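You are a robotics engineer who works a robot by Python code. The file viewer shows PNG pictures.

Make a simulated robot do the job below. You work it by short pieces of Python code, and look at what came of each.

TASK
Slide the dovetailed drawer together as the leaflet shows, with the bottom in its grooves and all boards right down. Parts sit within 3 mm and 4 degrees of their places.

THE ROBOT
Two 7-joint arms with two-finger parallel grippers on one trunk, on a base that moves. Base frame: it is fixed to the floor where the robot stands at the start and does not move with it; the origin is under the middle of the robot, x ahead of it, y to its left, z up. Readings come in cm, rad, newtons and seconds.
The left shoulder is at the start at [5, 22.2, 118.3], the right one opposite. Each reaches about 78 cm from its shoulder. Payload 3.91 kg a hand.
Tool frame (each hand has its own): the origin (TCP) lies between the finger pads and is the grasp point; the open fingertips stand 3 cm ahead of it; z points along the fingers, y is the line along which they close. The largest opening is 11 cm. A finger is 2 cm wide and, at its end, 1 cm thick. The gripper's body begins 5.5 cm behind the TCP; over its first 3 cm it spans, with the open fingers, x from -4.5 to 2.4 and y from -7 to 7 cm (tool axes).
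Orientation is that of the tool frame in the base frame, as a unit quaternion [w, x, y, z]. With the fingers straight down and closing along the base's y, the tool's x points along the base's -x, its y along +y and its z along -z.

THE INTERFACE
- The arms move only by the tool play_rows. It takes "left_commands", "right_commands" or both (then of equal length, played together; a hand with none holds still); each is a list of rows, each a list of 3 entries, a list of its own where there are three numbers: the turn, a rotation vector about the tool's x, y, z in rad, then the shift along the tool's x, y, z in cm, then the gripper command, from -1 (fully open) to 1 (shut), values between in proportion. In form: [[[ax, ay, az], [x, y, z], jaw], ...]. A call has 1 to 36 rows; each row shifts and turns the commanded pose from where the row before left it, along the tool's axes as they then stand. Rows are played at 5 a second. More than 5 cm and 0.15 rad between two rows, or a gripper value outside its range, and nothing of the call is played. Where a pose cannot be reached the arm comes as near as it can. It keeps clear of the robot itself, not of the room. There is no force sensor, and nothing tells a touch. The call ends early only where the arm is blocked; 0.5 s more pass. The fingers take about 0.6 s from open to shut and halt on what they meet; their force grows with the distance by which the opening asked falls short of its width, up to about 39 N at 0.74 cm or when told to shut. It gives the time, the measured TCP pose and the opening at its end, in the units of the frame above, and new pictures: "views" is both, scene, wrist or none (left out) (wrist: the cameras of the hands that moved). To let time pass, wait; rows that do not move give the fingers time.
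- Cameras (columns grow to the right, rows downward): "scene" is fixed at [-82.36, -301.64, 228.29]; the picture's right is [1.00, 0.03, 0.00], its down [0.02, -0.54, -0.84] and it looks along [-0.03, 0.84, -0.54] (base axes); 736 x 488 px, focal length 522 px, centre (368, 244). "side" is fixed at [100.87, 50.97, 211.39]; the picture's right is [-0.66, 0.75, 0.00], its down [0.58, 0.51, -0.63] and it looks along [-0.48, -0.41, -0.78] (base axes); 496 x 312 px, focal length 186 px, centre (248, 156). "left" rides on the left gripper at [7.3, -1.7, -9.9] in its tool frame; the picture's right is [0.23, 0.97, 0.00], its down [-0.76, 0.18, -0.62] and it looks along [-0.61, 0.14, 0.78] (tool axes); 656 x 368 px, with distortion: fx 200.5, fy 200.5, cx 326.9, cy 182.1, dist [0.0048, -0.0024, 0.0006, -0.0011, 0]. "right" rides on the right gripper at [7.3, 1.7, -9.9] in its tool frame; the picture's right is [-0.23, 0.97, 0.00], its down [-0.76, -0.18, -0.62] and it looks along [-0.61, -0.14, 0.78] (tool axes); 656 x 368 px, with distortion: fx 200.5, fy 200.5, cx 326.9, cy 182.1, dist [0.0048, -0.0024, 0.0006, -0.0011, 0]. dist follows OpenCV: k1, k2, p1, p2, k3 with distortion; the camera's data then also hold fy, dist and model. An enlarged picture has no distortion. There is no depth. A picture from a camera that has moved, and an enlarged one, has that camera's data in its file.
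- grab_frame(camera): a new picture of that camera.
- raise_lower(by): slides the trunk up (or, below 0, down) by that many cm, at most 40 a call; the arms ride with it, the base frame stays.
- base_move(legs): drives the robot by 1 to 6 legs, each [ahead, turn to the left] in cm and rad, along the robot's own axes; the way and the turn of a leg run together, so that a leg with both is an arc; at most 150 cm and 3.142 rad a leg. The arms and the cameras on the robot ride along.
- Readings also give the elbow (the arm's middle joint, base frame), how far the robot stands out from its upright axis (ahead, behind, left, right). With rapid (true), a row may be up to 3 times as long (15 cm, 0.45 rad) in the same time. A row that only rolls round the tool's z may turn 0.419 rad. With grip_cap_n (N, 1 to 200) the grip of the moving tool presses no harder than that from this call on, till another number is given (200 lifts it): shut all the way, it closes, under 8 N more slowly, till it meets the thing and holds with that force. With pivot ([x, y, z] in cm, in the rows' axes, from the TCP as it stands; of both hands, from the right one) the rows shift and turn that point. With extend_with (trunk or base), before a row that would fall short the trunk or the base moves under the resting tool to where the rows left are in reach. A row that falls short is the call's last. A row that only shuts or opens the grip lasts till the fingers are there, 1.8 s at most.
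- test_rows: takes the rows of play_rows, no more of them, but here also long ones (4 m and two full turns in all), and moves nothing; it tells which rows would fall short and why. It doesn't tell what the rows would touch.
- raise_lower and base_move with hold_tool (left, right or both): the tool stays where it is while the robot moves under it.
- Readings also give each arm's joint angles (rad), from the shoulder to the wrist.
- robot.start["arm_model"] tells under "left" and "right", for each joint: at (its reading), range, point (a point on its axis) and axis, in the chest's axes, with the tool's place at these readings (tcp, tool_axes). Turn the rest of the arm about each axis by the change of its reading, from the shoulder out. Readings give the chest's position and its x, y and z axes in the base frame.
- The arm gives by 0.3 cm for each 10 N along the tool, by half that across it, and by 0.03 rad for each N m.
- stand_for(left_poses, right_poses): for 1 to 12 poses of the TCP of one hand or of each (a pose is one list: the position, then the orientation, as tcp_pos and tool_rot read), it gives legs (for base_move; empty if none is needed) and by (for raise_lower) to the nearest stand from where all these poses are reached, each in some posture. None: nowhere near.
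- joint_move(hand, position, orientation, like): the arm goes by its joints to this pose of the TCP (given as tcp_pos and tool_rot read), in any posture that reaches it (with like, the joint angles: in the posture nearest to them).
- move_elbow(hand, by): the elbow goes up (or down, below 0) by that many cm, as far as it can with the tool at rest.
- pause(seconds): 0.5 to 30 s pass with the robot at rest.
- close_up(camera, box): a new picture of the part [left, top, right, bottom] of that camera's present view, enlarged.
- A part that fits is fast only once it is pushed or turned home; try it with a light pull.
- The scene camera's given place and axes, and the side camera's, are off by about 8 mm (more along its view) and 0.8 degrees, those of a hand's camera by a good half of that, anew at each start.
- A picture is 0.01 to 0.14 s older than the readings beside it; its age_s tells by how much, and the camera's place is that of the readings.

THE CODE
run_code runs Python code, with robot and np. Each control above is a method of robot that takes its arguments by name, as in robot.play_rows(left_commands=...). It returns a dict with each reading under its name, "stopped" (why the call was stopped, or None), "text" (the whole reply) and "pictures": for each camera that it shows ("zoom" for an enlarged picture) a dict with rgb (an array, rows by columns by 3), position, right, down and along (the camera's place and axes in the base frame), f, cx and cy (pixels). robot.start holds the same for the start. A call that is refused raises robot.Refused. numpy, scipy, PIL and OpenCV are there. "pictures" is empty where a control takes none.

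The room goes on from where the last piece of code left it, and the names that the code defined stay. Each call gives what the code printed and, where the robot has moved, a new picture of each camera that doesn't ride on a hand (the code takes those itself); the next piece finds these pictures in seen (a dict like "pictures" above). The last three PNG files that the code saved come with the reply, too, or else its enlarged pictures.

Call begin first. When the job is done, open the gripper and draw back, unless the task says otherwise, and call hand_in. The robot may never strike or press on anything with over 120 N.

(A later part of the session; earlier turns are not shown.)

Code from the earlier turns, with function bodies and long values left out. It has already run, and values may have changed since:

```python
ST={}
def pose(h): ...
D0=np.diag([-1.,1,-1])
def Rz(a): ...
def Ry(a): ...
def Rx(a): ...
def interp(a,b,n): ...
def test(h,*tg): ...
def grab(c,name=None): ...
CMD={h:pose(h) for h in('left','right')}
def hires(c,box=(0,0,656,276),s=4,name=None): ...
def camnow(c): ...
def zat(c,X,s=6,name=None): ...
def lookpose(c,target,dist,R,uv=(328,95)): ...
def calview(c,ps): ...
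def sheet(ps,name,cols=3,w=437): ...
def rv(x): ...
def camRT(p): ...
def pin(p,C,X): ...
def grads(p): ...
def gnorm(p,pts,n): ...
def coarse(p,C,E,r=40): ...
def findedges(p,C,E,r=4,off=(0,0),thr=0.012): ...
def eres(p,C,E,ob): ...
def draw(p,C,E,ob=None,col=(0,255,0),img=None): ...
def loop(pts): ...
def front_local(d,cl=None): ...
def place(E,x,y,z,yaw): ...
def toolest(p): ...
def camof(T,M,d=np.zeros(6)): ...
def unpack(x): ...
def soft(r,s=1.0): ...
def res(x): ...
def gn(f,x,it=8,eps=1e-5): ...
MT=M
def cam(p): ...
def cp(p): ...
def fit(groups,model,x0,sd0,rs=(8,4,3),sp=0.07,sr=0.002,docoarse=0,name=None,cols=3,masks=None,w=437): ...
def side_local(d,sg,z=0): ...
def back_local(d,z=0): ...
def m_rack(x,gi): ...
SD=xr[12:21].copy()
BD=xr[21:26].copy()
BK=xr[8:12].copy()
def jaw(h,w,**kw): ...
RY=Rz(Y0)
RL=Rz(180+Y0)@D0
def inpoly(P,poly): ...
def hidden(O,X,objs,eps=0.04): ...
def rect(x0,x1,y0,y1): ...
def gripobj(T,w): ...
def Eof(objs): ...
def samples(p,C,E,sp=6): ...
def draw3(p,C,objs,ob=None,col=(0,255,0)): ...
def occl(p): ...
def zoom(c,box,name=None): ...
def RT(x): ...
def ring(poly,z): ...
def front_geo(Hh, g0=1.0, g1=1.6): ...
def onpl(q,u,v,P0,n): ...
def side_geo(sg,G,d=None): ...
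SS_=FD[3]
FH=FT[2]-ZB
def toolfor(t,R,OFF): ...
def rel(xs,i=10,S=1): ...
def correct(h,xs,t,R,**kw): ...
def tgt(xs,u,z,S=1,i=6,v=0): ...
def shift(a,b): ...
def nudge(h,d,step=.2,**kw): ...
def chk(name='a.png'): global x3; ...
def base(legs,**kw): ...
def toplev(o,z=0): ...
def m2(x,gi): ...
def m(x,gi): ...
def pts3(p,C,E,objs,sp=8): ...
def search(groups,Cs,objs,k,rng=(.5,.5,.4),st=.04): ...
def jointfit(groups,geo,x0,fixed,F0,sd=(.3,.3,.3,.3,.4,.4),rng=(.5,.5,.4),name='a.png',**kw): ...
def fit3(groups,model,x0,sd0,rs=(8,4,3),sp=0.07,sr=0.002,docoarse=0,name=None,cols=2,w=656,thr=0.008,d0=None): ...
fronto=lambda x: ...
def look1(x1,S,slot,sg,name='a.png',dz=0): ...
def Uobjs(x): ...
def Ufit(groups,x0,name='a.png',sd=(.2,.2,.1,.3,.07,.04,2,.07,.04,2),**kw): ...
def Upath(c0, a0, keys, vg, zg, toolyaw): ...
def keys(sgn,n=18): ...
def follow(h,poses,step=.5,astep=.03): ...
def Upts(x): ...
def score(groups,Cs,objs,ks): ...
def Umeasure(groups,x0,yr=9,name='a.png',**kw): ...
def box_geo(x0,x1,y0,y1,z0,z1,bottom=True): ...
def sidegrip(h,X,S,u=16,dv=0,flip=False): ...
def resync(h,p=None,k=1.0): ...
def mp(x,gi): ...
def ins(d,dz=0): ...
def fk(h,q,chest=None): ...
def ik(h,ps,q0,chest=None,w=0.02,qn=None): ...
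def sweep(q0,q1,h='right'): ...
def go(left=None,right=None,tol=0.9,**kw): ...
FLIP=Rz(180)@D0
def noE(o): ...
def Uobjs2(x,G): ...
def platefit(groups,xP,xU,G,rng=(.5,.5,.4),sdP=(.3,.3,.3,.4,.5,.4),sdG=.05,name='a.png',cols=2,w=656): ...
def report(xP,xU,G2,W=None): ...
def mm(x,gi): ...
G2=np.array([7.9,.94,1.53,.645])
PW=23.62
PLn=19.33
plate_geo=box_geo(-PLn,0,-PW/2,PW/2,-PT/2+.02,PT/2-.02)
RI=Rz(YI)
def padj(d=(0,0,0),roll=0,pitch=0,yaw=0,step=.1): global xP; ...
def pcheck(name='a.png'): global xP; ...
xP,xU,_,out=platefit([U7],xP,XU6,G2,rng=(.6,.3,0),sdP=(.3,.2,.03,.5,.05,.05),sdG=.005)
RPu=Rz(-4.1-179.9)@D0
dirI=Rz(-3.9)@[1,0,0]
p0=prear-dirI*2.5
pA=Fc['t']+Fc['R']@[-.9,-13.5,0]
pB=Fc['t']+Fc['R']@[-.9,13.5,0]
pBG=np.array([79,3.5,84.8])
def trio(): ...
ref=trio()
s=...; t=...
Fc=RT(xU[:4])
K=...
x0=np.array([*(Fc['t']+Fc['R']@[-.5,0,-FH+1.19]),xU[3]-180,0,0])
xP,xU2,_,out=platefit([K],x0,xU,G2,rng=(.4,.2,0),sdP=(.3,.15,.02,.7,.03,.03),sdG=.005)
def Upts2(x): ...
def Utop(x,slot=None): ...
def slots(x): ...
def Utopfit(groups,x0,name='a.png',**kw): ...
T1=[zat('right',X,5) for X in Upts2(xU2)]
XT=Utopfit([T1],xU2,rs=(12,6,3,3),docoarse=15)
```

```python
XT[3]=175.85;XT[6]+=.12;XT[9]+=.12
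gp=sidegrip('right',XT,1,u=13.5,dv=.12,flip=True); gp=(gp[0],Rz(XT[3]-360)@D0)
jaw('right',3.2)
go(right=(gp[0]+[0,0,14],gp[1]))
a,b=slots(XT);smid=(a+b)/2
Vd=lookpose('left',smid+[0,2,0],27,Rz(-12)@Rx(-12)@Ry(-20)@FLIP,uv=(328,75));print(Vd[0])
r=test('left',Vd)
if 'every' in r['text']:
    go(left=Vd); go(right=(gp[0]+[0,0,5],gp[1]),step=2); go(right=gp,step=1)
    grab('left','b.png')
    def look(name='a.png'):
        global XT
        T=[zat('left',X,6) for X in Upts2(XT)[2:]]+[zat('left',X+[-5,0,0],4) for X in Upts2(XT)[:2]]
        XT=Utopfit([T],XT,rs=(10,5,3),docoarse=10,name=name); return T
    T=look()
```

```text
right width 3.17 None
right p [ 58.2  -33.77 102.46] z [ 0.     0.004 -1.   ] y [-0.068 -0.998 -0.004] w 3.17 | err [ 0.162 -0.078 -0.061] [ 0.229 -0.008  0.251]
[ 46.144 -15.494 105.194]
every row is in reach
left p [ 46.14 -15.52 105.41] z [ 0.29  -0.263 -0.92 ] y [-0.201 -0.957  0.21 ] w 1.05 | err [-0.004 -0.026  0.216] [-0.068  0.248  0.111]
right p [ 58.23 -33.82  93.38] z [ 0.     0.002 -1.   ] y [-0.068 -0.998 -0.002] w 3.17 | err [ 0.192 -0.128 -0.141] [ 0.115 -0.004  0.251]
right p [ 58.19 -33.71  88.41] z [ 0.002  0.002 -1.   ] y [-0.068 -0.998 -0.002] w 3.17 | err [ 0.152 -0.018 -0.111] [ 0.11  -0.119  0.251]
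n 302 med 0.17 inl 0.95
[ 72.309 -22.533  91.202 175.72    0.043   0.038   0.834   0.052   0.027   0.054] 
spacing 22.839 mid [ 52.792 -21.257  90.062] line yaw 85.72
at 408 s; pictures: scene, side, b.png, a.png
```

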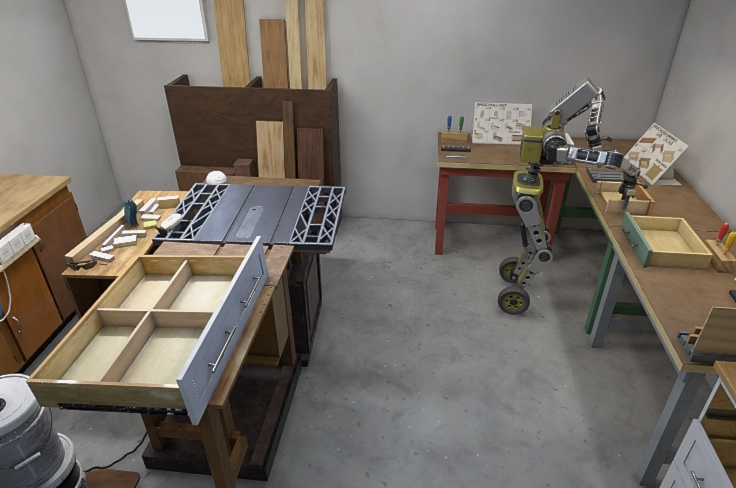

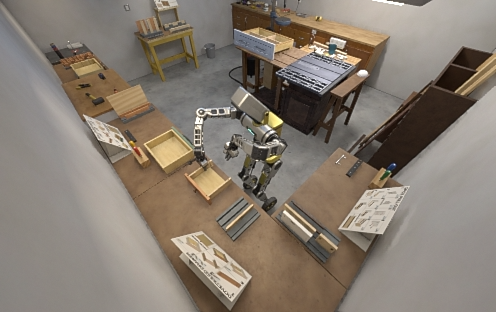

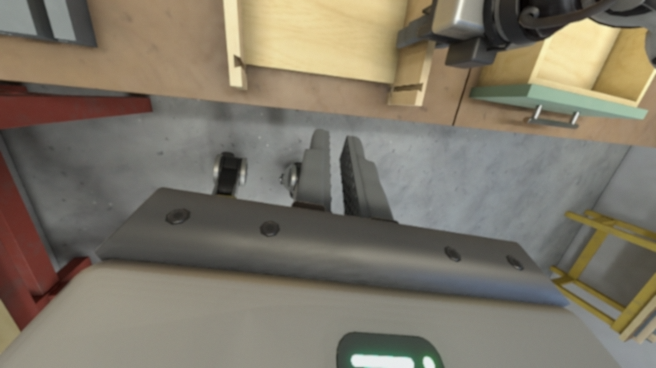

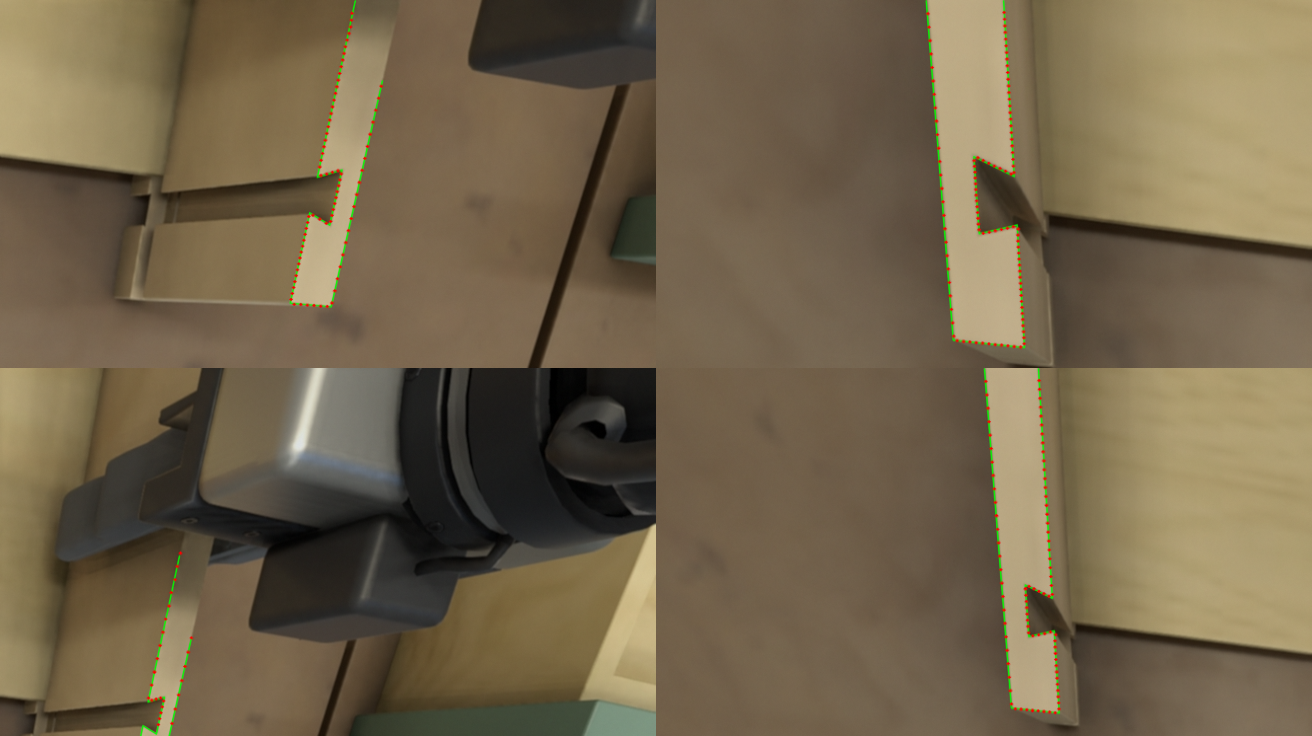

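```python
def spacing(): 
    a,b=slots(XT);return np.linalg.norm(a-b)
def look(name=None):
    global XT
    T=[zat('left',X,6) for X in Upts2(XT)[2:]]+[zat('left',X+[-5,0,0],4) for X in Upts2(XT)[:2]]
    XT=Utopfit([T],XT,rs=(10,5,3),docoarse=10,name=name,sp=.005); return T
look(); sp0=spacing(); goal=sp0-.19
jaw('right',1.7);jaw('right',0); look()
for i in range(4):
    e=spacing()-goal
    if abs(e)<.025: break
    nudge('right',RI@[0,np.clip(e*.7,-.15,.15),0],step=.05,quiet=True); look()
jaw('right',1.8);jaw('right',3.2); look('a.png'); print(sp0,goal,spacing())
```

```text
n 301 med 0.17 inl 0.93
[ 72.303 -22.516  91.176 175.728   0.042   0.044   0.804   0.054   0.02    0.072] 
spacing 22.835 mid [ 52.785 -21.24   90.036] line yaw 85.74
right width 1.67 None
right width 1.14 None
n 302 med 0.15 inl 0.95
[ 72.305 -22.516  91.155 175.732   0.042   0.051   0.826   0.053   0.013   0.073] 
spacing 22.856 mid [ 52.788 -21.245  90.015] line yaw 85.74
n 301 med 0.14 inl 0.93
[ 72.304 -22.509  91.131 175.731   0.035   0.056   0.617   0.06    0.009   0.076] 
spacing 22.793 mid [ 52.789 -21.203  89.991] line yaw 85.78
n 304 med 0.13 inl 0.93
[ 72.325 -22.499  91.106 175.713   0.021   0.056   0.131   0.072   0.008   0.08 ] 
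spacing 22.627 mid [ 52.82  -21.105  89.966] line yaw 85.84
right width 1.86 None
right width 3.14 None
n 300 med 0.13 inl 0.93
[ 72.331 -22.517  91.091 175.738   0.016   0.066   0.086   0.076  -0.001   0.09 ] 
spacing 22.628 mid [ 52.827 -21.125  89.951] line yaw 85.89
22.835049096619585 22.645049096619584 22.627802366146412
at 412 s; pictures: scene, side, a.png
```

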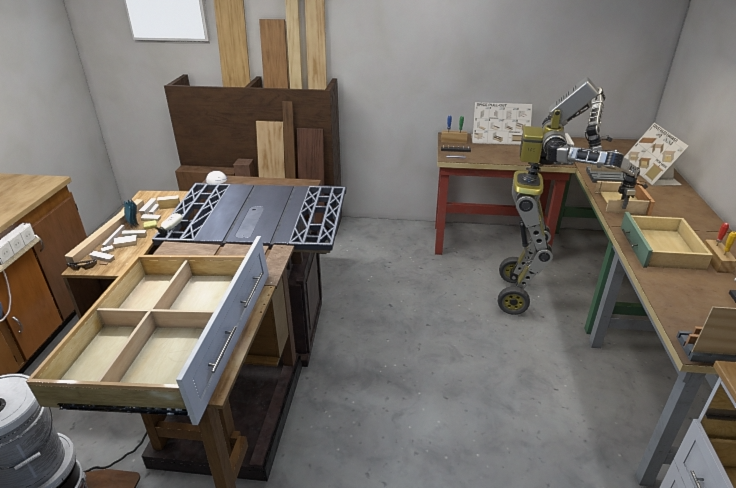

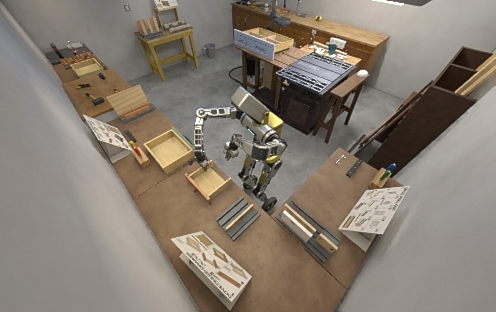

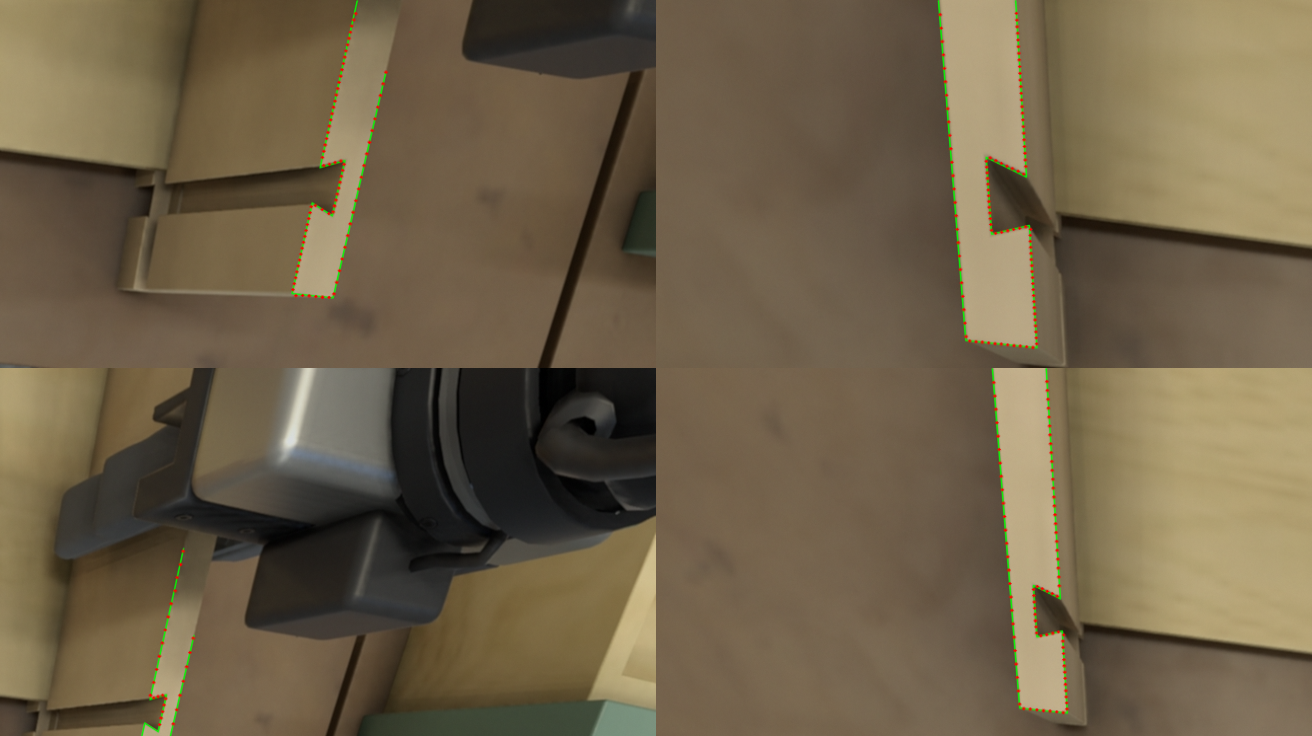

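```python
nudge('right',[0,0,8],step=1.5)
go(left=([54,6,114],Rz(-5)@FLIP))
go(right=([52,-38,112],Rz(-100)@D0),astep=.14); go(right=([50,-36,112],Rz(-10)@D0),astep=.14)
jaw('right',1.0); jaw('left',3.5)
base([[0,-0.2]])
for h in('left','right'): resync(h)
XT[2]=91.3
a,b=slots(XT);smid=(a+b)/2;sR,sL=a,b
gB=np.array([BK[0],BK[1],BK[2]-1.4])
RB=Rz(265.85)@D0; hvB=smid+[0,0,6.5+1.5]
test('left',(gB+[0,0,15],RL),(gB,RL),(gB+[0,0,11],RL),([62,-5,101],Rz(220)@D0),(hvB,RB),(hvB-[0,0,9.6],RB))
```

```text
right p [ 58.2  -33.52  96.6 ] z [ 0.002 -0.    -1.   ] y [-0.068 -0.998 -0.   ] w 3.14 | err [ 0.145 -0.079  0.079] [-0.004 -0.115  0.251]
left p [ 53.87   6.07 114.1 ] z [-0.    -0.002 -1.   ] y [-0.094 -0.996  0.002] w 1.05 | err [-0.13  0.07  0.1 ] [-0.114  0.005 -0.387]
right p [ 51.96 -38.16 112.12] z [-0.001  0.007 -1.   ] y [ 0.985 -0.17  -0.002] w 3.14 | err [-0.04 -0.16  0.12] [0.411 0.045 0.183]
right p [ 50.09 -36.09 111.95] z [-0.002  0.004 -1.   ] y [0.169 0.986 0.004] w 3.14 | err [ 0.09 -0.09 -0.05] [0.238 0.094 0.244]
right width 0.89 None
left width 3.44 None
None [14.39, -8.83, -0.414] [45.3, 29.3, 52.7, 49.3]
left p [ 55.99  -2.05 114.06] z [ 0.002 -0.    -1.   ] y [-0.289 -0.957 -0.   ] w 3.44 | err [0. 0. 0.] [0. 0. 0.]
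right p [ 43.97 -42.63 111.99] z [ 0.003  0.004 -1.   ] y [0.362 0.932 0.004] w 0.89 | err [0. 0. 0.] [0. 0. 0.]
left hand would fall short: row 13 (row 13: joint 3, 7 at its end (1 is at the shoulder); short by 2.5 cm and 0.017 rad; another posture of the arm reaches the last pose; with extend_with the robot looks for a place from which the rows are in reach)
at 425 s; pictures: scene, side, 710_zoom.png, 711_zoom.png
```

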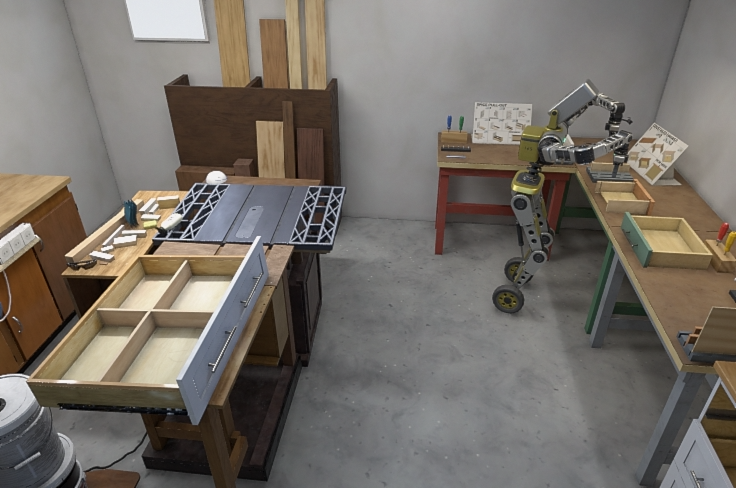

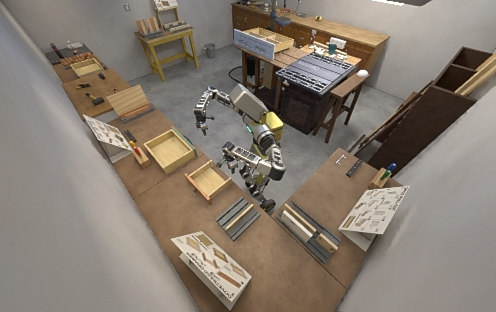

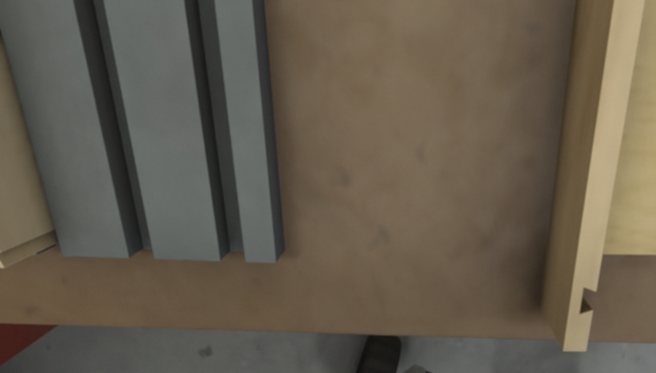

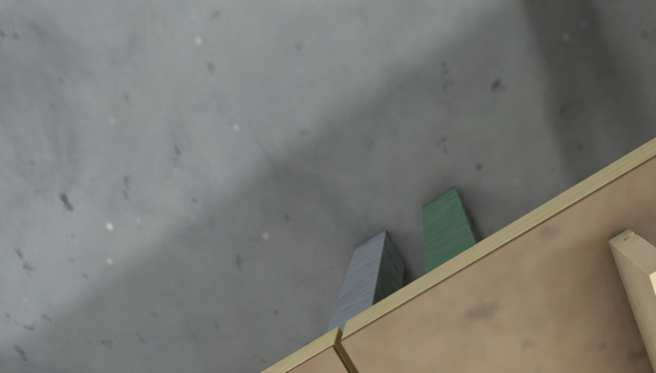

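```python
RB=Rz(85.85)@D0
r=test('left',(gB+[0,0,15],RL),(gB,RL),(gB+[0,0,11],RL),([62,-5,101],Rz(130)@D0),(hvB,RB),(hvB-[0,0,9.6],RB))
assert 'every' in r['text']
go(left=(gB+[0,0,16],RL)); resync('left',k=.5); go(left=(gB+[0,0,7],RL),step=2)
a=[zoom('left',[230,0,430,112]),zoom('left',[230,90,430,202])]
x,sd=fit3([a],lambda x,gi:[dict(E=back_local(BD),P=[],**RT(x[:4]))],BK,[.05,.2,.03,.3],rs=(12,4,3),name='a.png',sp=.001,sr=.0005)
T=toolest(a[0]);dv=(RY.T@(x[:3]-T[0]))[1];print(x,BK,dv,ST['left_elbow'])
```

```text
every row is in reach
left p [ 69.05  16.48 105.73] z [ 0.002  0.002 -1.   ] y [-0.094 -0.996 -0.002] w 3.44 | err [ 0.116 -0.07   0.143] [ 0.109 -0.12   0.083]
left p [68.91 16.6  96.52] z [ 0.     0.002 -1.   ] y [-0.094 -0.996 -0.002] w 3.44 | err [-0.024  0.05  -0.067] [ 0.114 -0.005  0.083]
n 97 med 0.47 inl 0.88
[68.935 16.615 90.959 -5.539] [68.934 16.55  90.987 -5.471] -0.01542490454946008 [46.14, 33.67, 120.23]
at 429 s; pictures: scene, side, a.png
```

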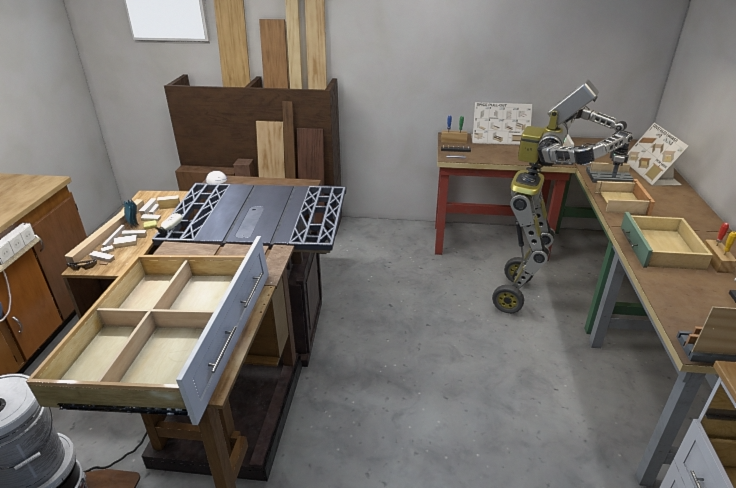

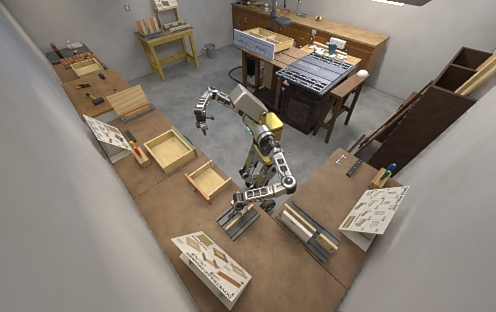

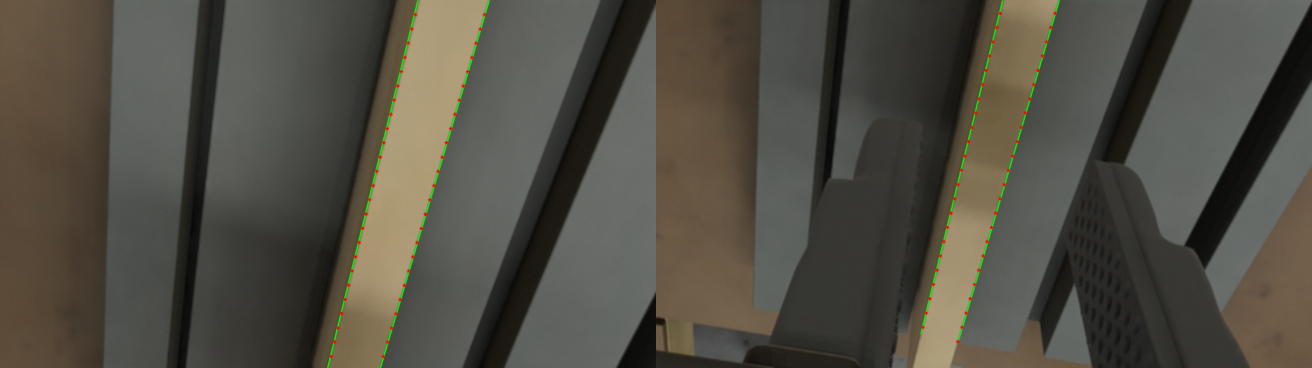

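```python
go(left=(gB,RL),step=1.2)
jaw('left',0)
OFFB=(RL.T@(np.array([BK[0],BK[1],BK[2]-7.9])-CMD['left'][0]),RL.T@RY)
nudge('left',[0,0,3],step=.6); nudge('left',[0,0,7],step=1.2)
assert ST['left_width']>1
z=CMD['left'][0][2]
go(left=([66,0,z],Rz(135)@D0),step=.8,astep=.04)
assert ST['left_width']>1
go(left=([57,-20,z],RB),step=.8,astep=.04)
assert ST['left_width']>1
hv=toolfor(smid+[0,0,1.2],Rz(85.85-180),OFFB)
go(left=hv,step=.5)
print(ST['left_elbow'],ST['left_joint angles'],sR,sL)
```

```text
left p [68.81 16.66 89.49] z [ 0.     0.002 -1.   ] y [-0.094 -0.996 -0.002] w 3.44 | err [-0.124  0.11  -0.097] [ 0.114 -0.005  0.083]
left width 1.15 None
left p [68.77 16.59 92.56] z [ 0.     0.002 -1.   ] y [-0.094 -0.996 -0.002] w 1.15 | err [-0.164  0.04  -0.027] [ 0.114 -0.005  0.083]
left p [68.96 16.48 99.54] z [-0.002  0.    -1.   ] y [-0.094 -0.996  0.   ] w 1.15 | err [ 0.026 -0.07  -0.047] [0.005 0.114 0.083]
left p [65.94  0.12 99.8 ] z [-0.004  0.002 -1.   ] y [-0.707 -0.707  0.002] w 1.14 | err [-0.06   0.12   0.213] [ 0.088  0.212 -0.028]
left p [ 56.89 -20.01  99.79] z [ 0.     0.003 -1.   ] y [-0.997  0.078  0.   ] w 1.14 | err [-0.11  -0.01   0.203] [ 0.162 -0.006 -0.308]
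left p [ 52.74 -21.06  97.95] z [ 0.003  0.003 -1.   ] y [-0.997  0.078 -0.003] w 1.14 | err [-0.087  0.065  0.09 ] [ 0.156 -0.168 -0.308]
[57.33, 6.91, 123.39] [1.77, 0.375, -1.848, 1.808, -1.435, 1.333, 0.164] [ 52.015 -32.41   90.16 ] [53.638 -9.841 90.16 ]
at 447 s; pictures: scene, side
```

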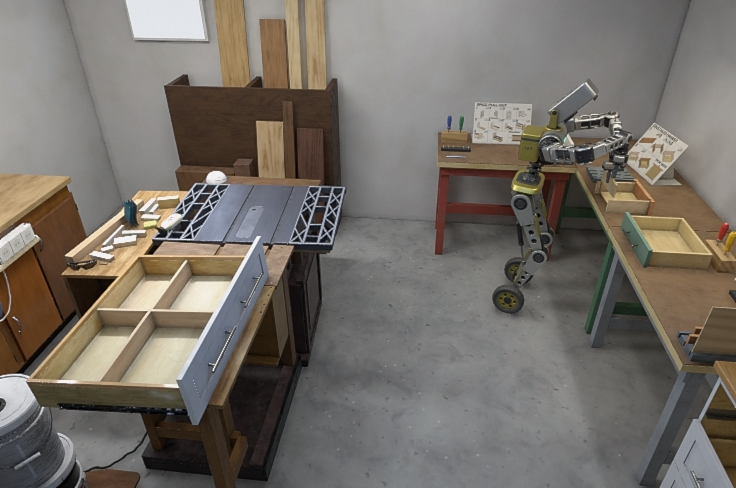

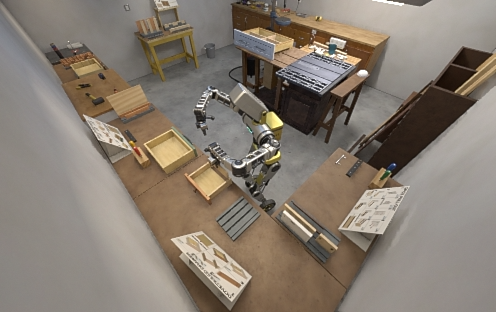

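```python
Wa=lookpose('right',sR+[0,0,.5],25,Rz(-4)@Rx(50)@Ry(-2)@D0,uv=(310,60))
Wb=lookpose('right',sR+[0,5,.5],30,Rz(22)@Ry(-42)@D0,uv=(328,55))
midR=(np.array([45,-44,107.]),Rz(5)@Rx(25)@Ry(-22)@D0)
print(Wa[0],Wb[0],Wa[0]+Wa[1]@MT['right'][0],Wb[0]+Wb[1]@MT['right'][0])
r=test('right',midR,Wb,midR,Wa)
```

```text
[ 55.356 -43.449 100.653] [ 43.095 -32.234 107.986] [ 47.409 -49.418 108.395] [ 31.168 -35.169 110.79 ]
every row is in reach
at 447 s; pictures: scene, side
```

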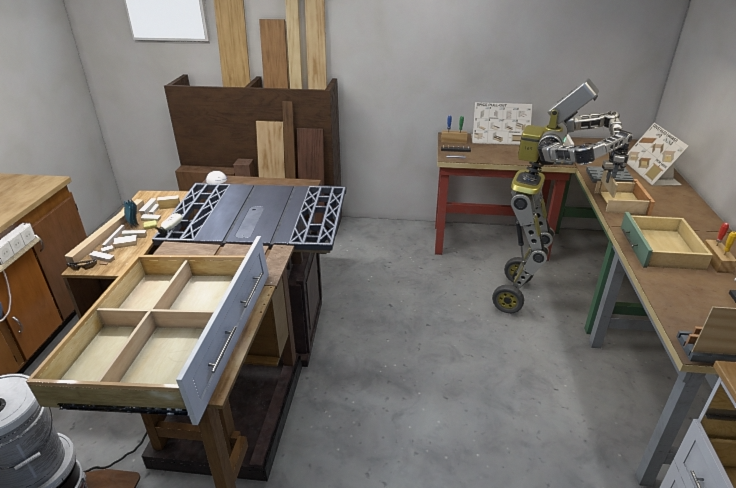

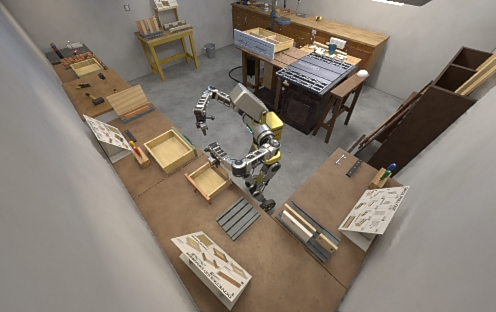

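```python
def bshots(): return [zat('right',sR+[0,0,.5],6),zat('right',sL+[0,0,.5],6),zat('right',sR+[0,0,7],5),zat('right',sL+[0,0,7],5)]
go(right=midR); go(right=Wb,step=2); Hb=bshots(); grab('right','b.png')
go(right=midR); go(right=Wa,step=2); Ha=bshots(); grab('right','c.png')
print(ST['right_elbow'],ST['left_width'])
sheet(Hb+Ha,'a.png',2,656)
```

```text
right p [ 45.26 -43.99 106.93] z [ 0.339  0.423 -0.84 ] y [-0.072  0.902  0.425] w 0.89 | err [ 0.26  0.01 -0.07] [ 0.145  0.177 -0.356]
right p [ 43.34 -32.25 108.  ] z [ 0.623  0.248 -0.742] y [-0.373  0.928 -0.003] w 0.89 | err [ 0.245 -0.016  0.014] [-0.111 -0.172 -0.071]
right p [ 45.25 -44.08 106.96] z [ 0.339  0.42  -0.842] y [-0.073  0.904  0.421] w 0.89 | err [ 0.25 -0.08 -0.04] [-0.12   0.172 -0.286]
right p [ 55.47 -43.58 100.57] z [ 0.087  0.763 -0.641] y [0.05  0.639 0.768] w 0.89 | err [ 0.114 -0.131 -0.083] [ 0.162  0.251 -0.13 ]
[25.31, -55.44, 109.85] 1.14
at 455 s; pictures: scene, side, b.png, c.png, a.png
```

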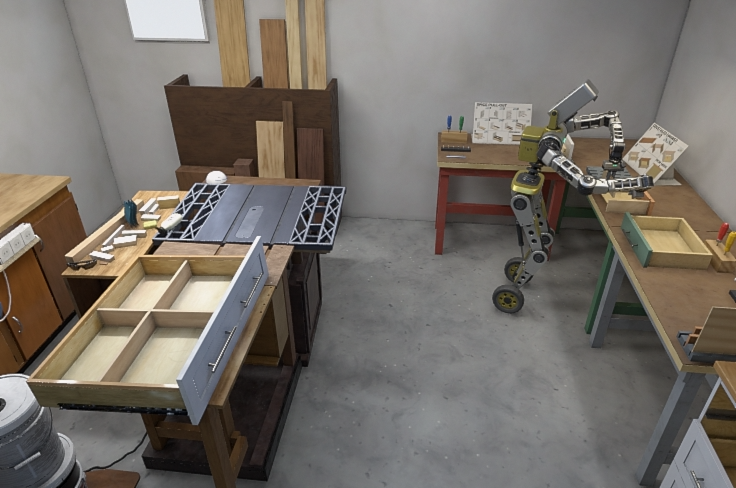

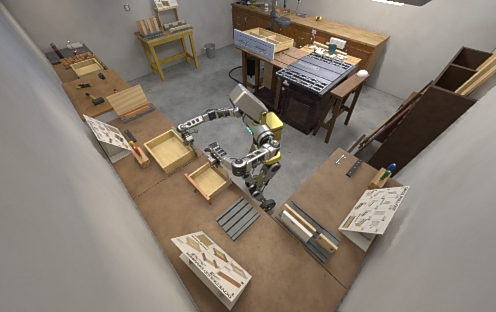

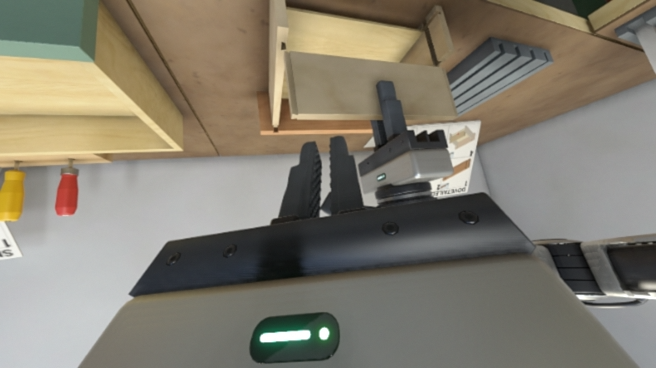

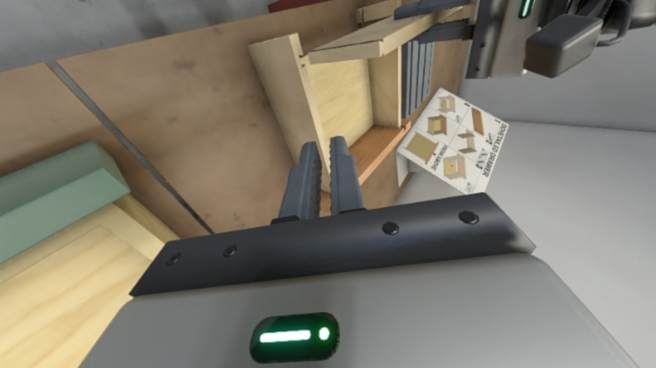

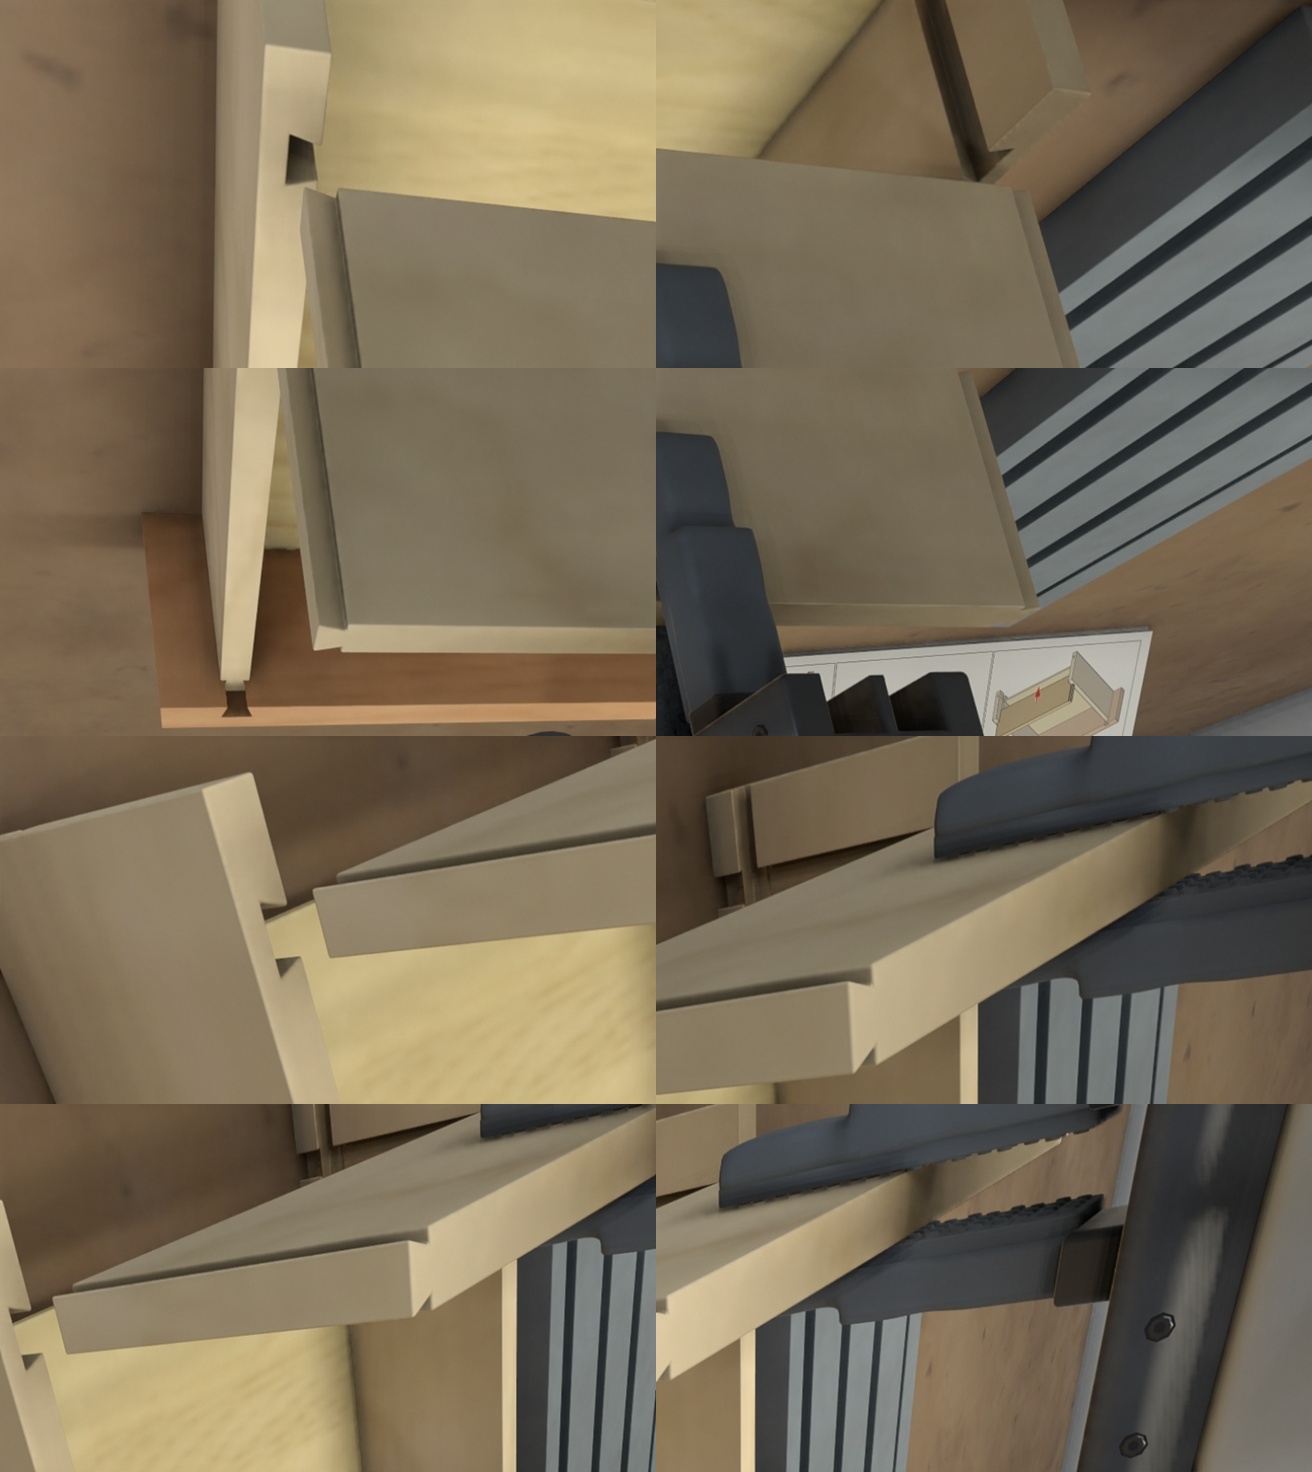

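```python
def back_geo(Lb=None):
    d=BD.copy()
    if Lb is not None: d[0]=Lb
    pts=back_local(d)[:,0,:2];E=ring(pts,0)+ring(pts,7.9)+[((a,b,0),(a,b,7.9)) for a,b in pts]
    return dict(E=np.array(E,float),P=[(pts,0,7.9)])
def Ufull(x):
    F=RT(x[:4]);return Uobjs2(x,G2)+[noE(dict(**plate_geo,t=F['t']+F['R']@[-.63,0,-FH+1.19],R=F['R']@Rz(180)))]
def breport(xB,xU,Lb):
    B=RT(xB);O=Uobjs2(xU,G2);out={}
    for nm,o,sg,S in(('R',O[1],1,1),('L',O[2],-1,-1)):
        l=o['R'].T@(B['t']+B['R']@[sg*Lb/2,0,0]-o['t'])
        out[nm]=np.array([l[0]-SD[5],-S*l[1]-.6,l[2]-G2[0]]);print(nm,'du(+=rearward), shoulder gap, height',out[nm])
    print('back',xB,'Lb',round(Lb,3),'U',xU);return out
def backfit(groups,xB,xU,rng=(.3,.3,.3),sdB=(.3,.3,.3,.4,.4,.4),name='a.png',sdL=.05,sdU=(.1,.1,.05,.15,.04,.03,.15,.04,.03,.15),cols=2,w=656):
    global LB
    xB=np.array(xB,float);sdU=list(sdU)
    Bo=noE(dict(**back_geo(LB),**RT(xB)))
    xU1,_=fit3(groups,lambda x,gi:[Bo]+Ufull(x),xU,sdU,rs=(6,4,3),docoarse=14)
    d0=fit3.d.copy()
    xB[:3]+=search(groups,fit3.C,[dict(**back_geo(LB),**RT(xB))]+Ufull(xU1),0,rng)
    x,sd=fit3(groups,lambda x,gi:[dict(**back_geo(x[16]),**RT(x[:6]))]+Ufull(x[6:16]),np.r_[xB,xU1,LB],list(sdB)+sdU+[sdL],rs=(8,5,3,2.5),d0=d0,name=name,cols=cols,w=w,thr=.006)
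    LB=x[16];return x[:6],x[6:16],breport(x[:6],x[6:16],LB)
LB=22.46
xB,xU3,out=backfit([Hb,Ha],[*(smid+[0,0,1.25]),85.6-180,0,0],XT)
```

```text
n 1045 med 0.26 inl 0.81
search [-0.1  -0.02 -0.1 ] 0.0415 0.0151
n 1966 med 0.29 inl 0.78
R du(+=rearward), shoulder gap, height [0.121 0.126 1.243]
L du(+=rearward), shoulder gap, height [ 0.091 -0.05   1.253]
back [ 52.659 -21.213  91.325 -94.102   0.024  -0.043] Lb 22.417 U [ 72.327 -22.7    91.216 175.947   0.105  -0.004  -0.101   0.115   0.017   0.036]
at 455 s; pictures: a.png
```

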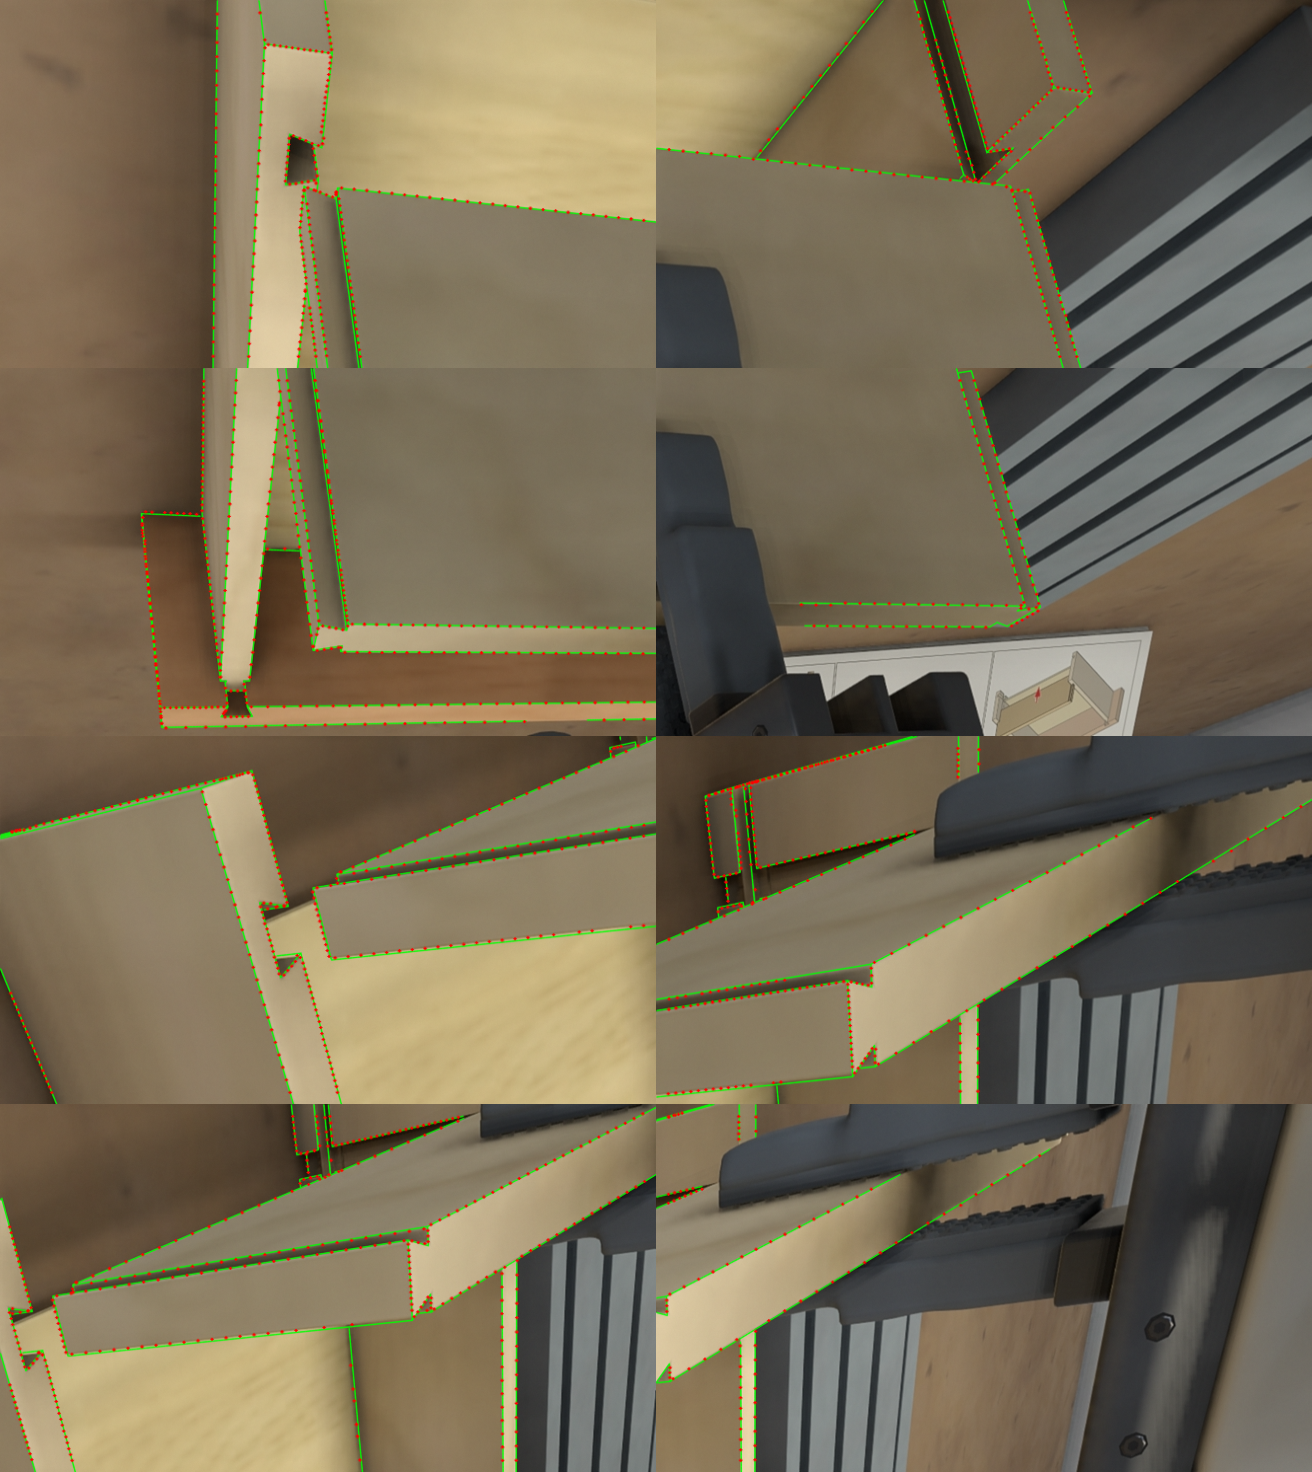

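```python
def badj(du=0,dv=0,dz=0,pitch=0,yaw=0,about=0,step=.1):
    """du rearward, dv toward the R end, about: +1 R end, -1 L end"""
    global xB
    B=RT(xB);Rb=Rz(xB[3]);c=B['t']+B['R']@[about*LB/2,0,0]
    dR=Rz(yaw)@Rb@Ry(pitch)@Rb.T; d=Rb@[dv,-du,dz]
    go(left=(c+d+dR@(CMD['left'][0]-c),dR@CMD['left'][1]),step=step,astep=.005)
    xB=np.r_[c+d+dR@(B['t']-c),xB[3]+yaw,xB[4]+pitch,xB[5]]
print(Rz(xB[3])@[0,-1,0])
badj(du=-.105,dv=.088,dz=-.85,pitch=.7,step=.15)
Ha=bshots()
go(right=midR,quiet=True); go(right=Wb,step=2,quiet=True); Hb=bshots()
xB,xU3,out=backfit([Hb,Ha],xB,xU3,rng=(.2,.2,.2),sdL=.02,name=None)
sheet(Hb[:2]+Ha[:2],'a.png',2,656)
```

```text
[-0.997  0.072  0.   ]
left p [ 52.94 -21.16  97.06] z [-0.001  0.01  -1.   ] y [-0.997  0.075  0.002] w 1.14 | err [0.021 0.14  0.049] [-0.128  0.111 -0.146]
n 965 med 0.25 inl 0.84
search [ 0.04  0.08 -0.04] 0.0428 0.0206
n 1818 med 0.29 inl 0.78
R du(+=rearward), shoulder gap, height [-0.015  0.078  0.281]
L du(+=rearward), shoulder gap, height [-0.049 -0.014  0.447]
back [ 52.804 -21.277  90.367 -94.09    0.424  -0.1  ] Lb 22.43 U [ 72.365 -22.725  91.142 176.03    0.147  -0.009  -0.205   0.131   0.025  -0.104]
at 459 s; pictures: scene, side, a.png
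```

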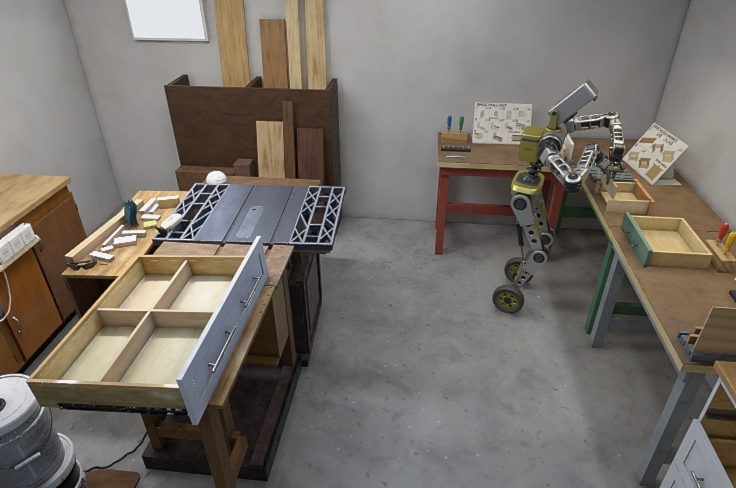

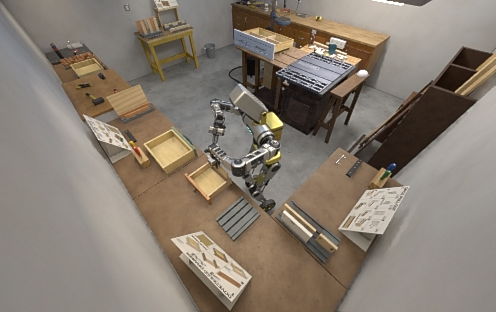

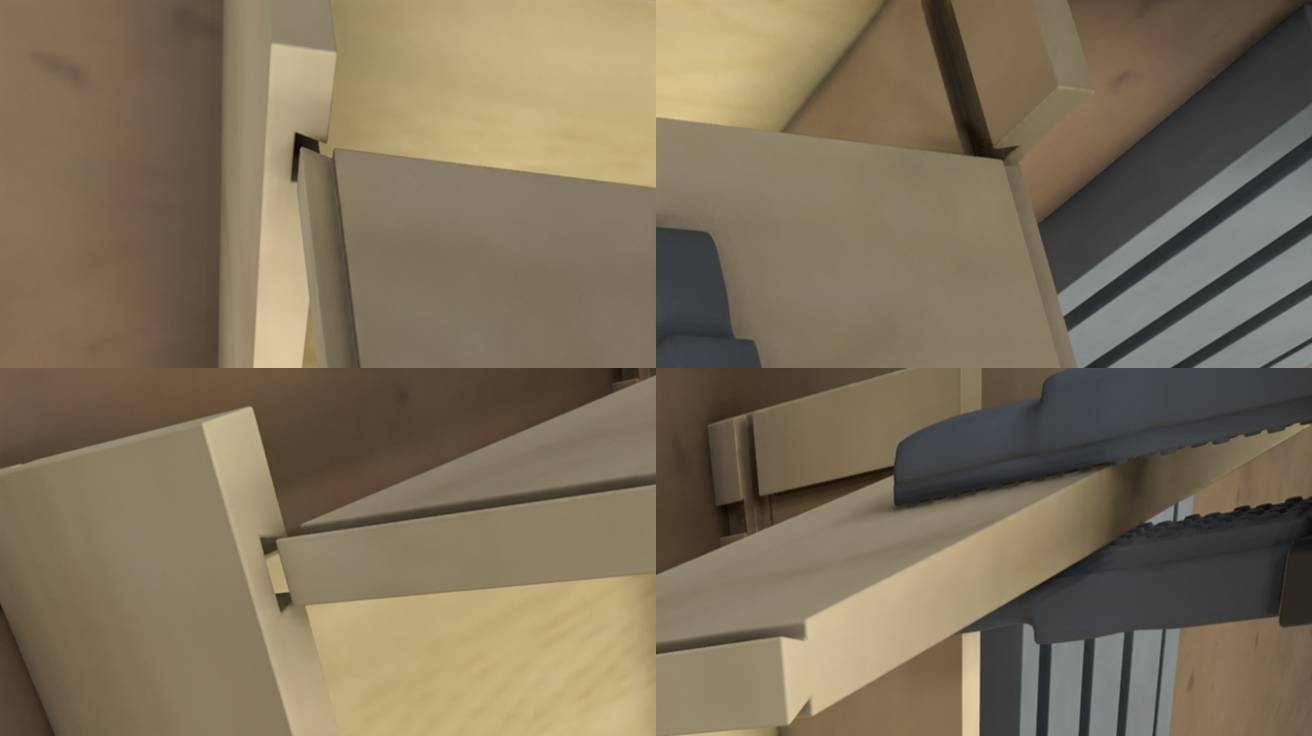

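```python
badj(du=.015,dv=.015,pitch=.45,about=-1,step=.05)
badj(dz=-.28,step=.05)
Hb=bshots()
xB,xU4,out=backfit([Hb],xB,xU3,rng=(0,.2,.2),sdB=(.025,.2,.2,.1,.4,.15),sdL=.005,name=None,sdU=(.05,.05,.03,.05,.02,.02,.15,.02,.02,.15))
sheet(Hb[:2],'a.png',2,656)
```

```text
left p [ 52.85 -21.35  97.11] z [ 0.001  0.02  -1.   ] y [-0.997  0.075  0.001] w 1.14 | err [-0.05   0.015  0.188] [-0.013  0.043 -0.146]
left p [ 52.78 -21.25  96.72] z [ 0.001  0.02  -1.   ] y [-0.997  0.075  0.001] w 1.14 | err [-0.12   0.115  0.078] [-0.013  0.043 -0.146]
n 457 med 0.24 inl 0.77
search [0. 0. 0.] 0.0455 0.0218
n 863 med 0.24 inl 0.8
R du(+=rearward), shoulder gap, height [ 0.072 -0.002 -0.164]
L du(+=rearward), shoulder gap, height [-0.007  0.053  0.204]
back [ 52.774 -21.33   90.026 -94.219   0.941  -0.259] Lb 22.43 U [ 72.406 -22.707  91.146 176.048   0.155   0.003  -0.27    0.126   0.024  -0.084]
at 462 s; pictures: scene, side, a.png
```

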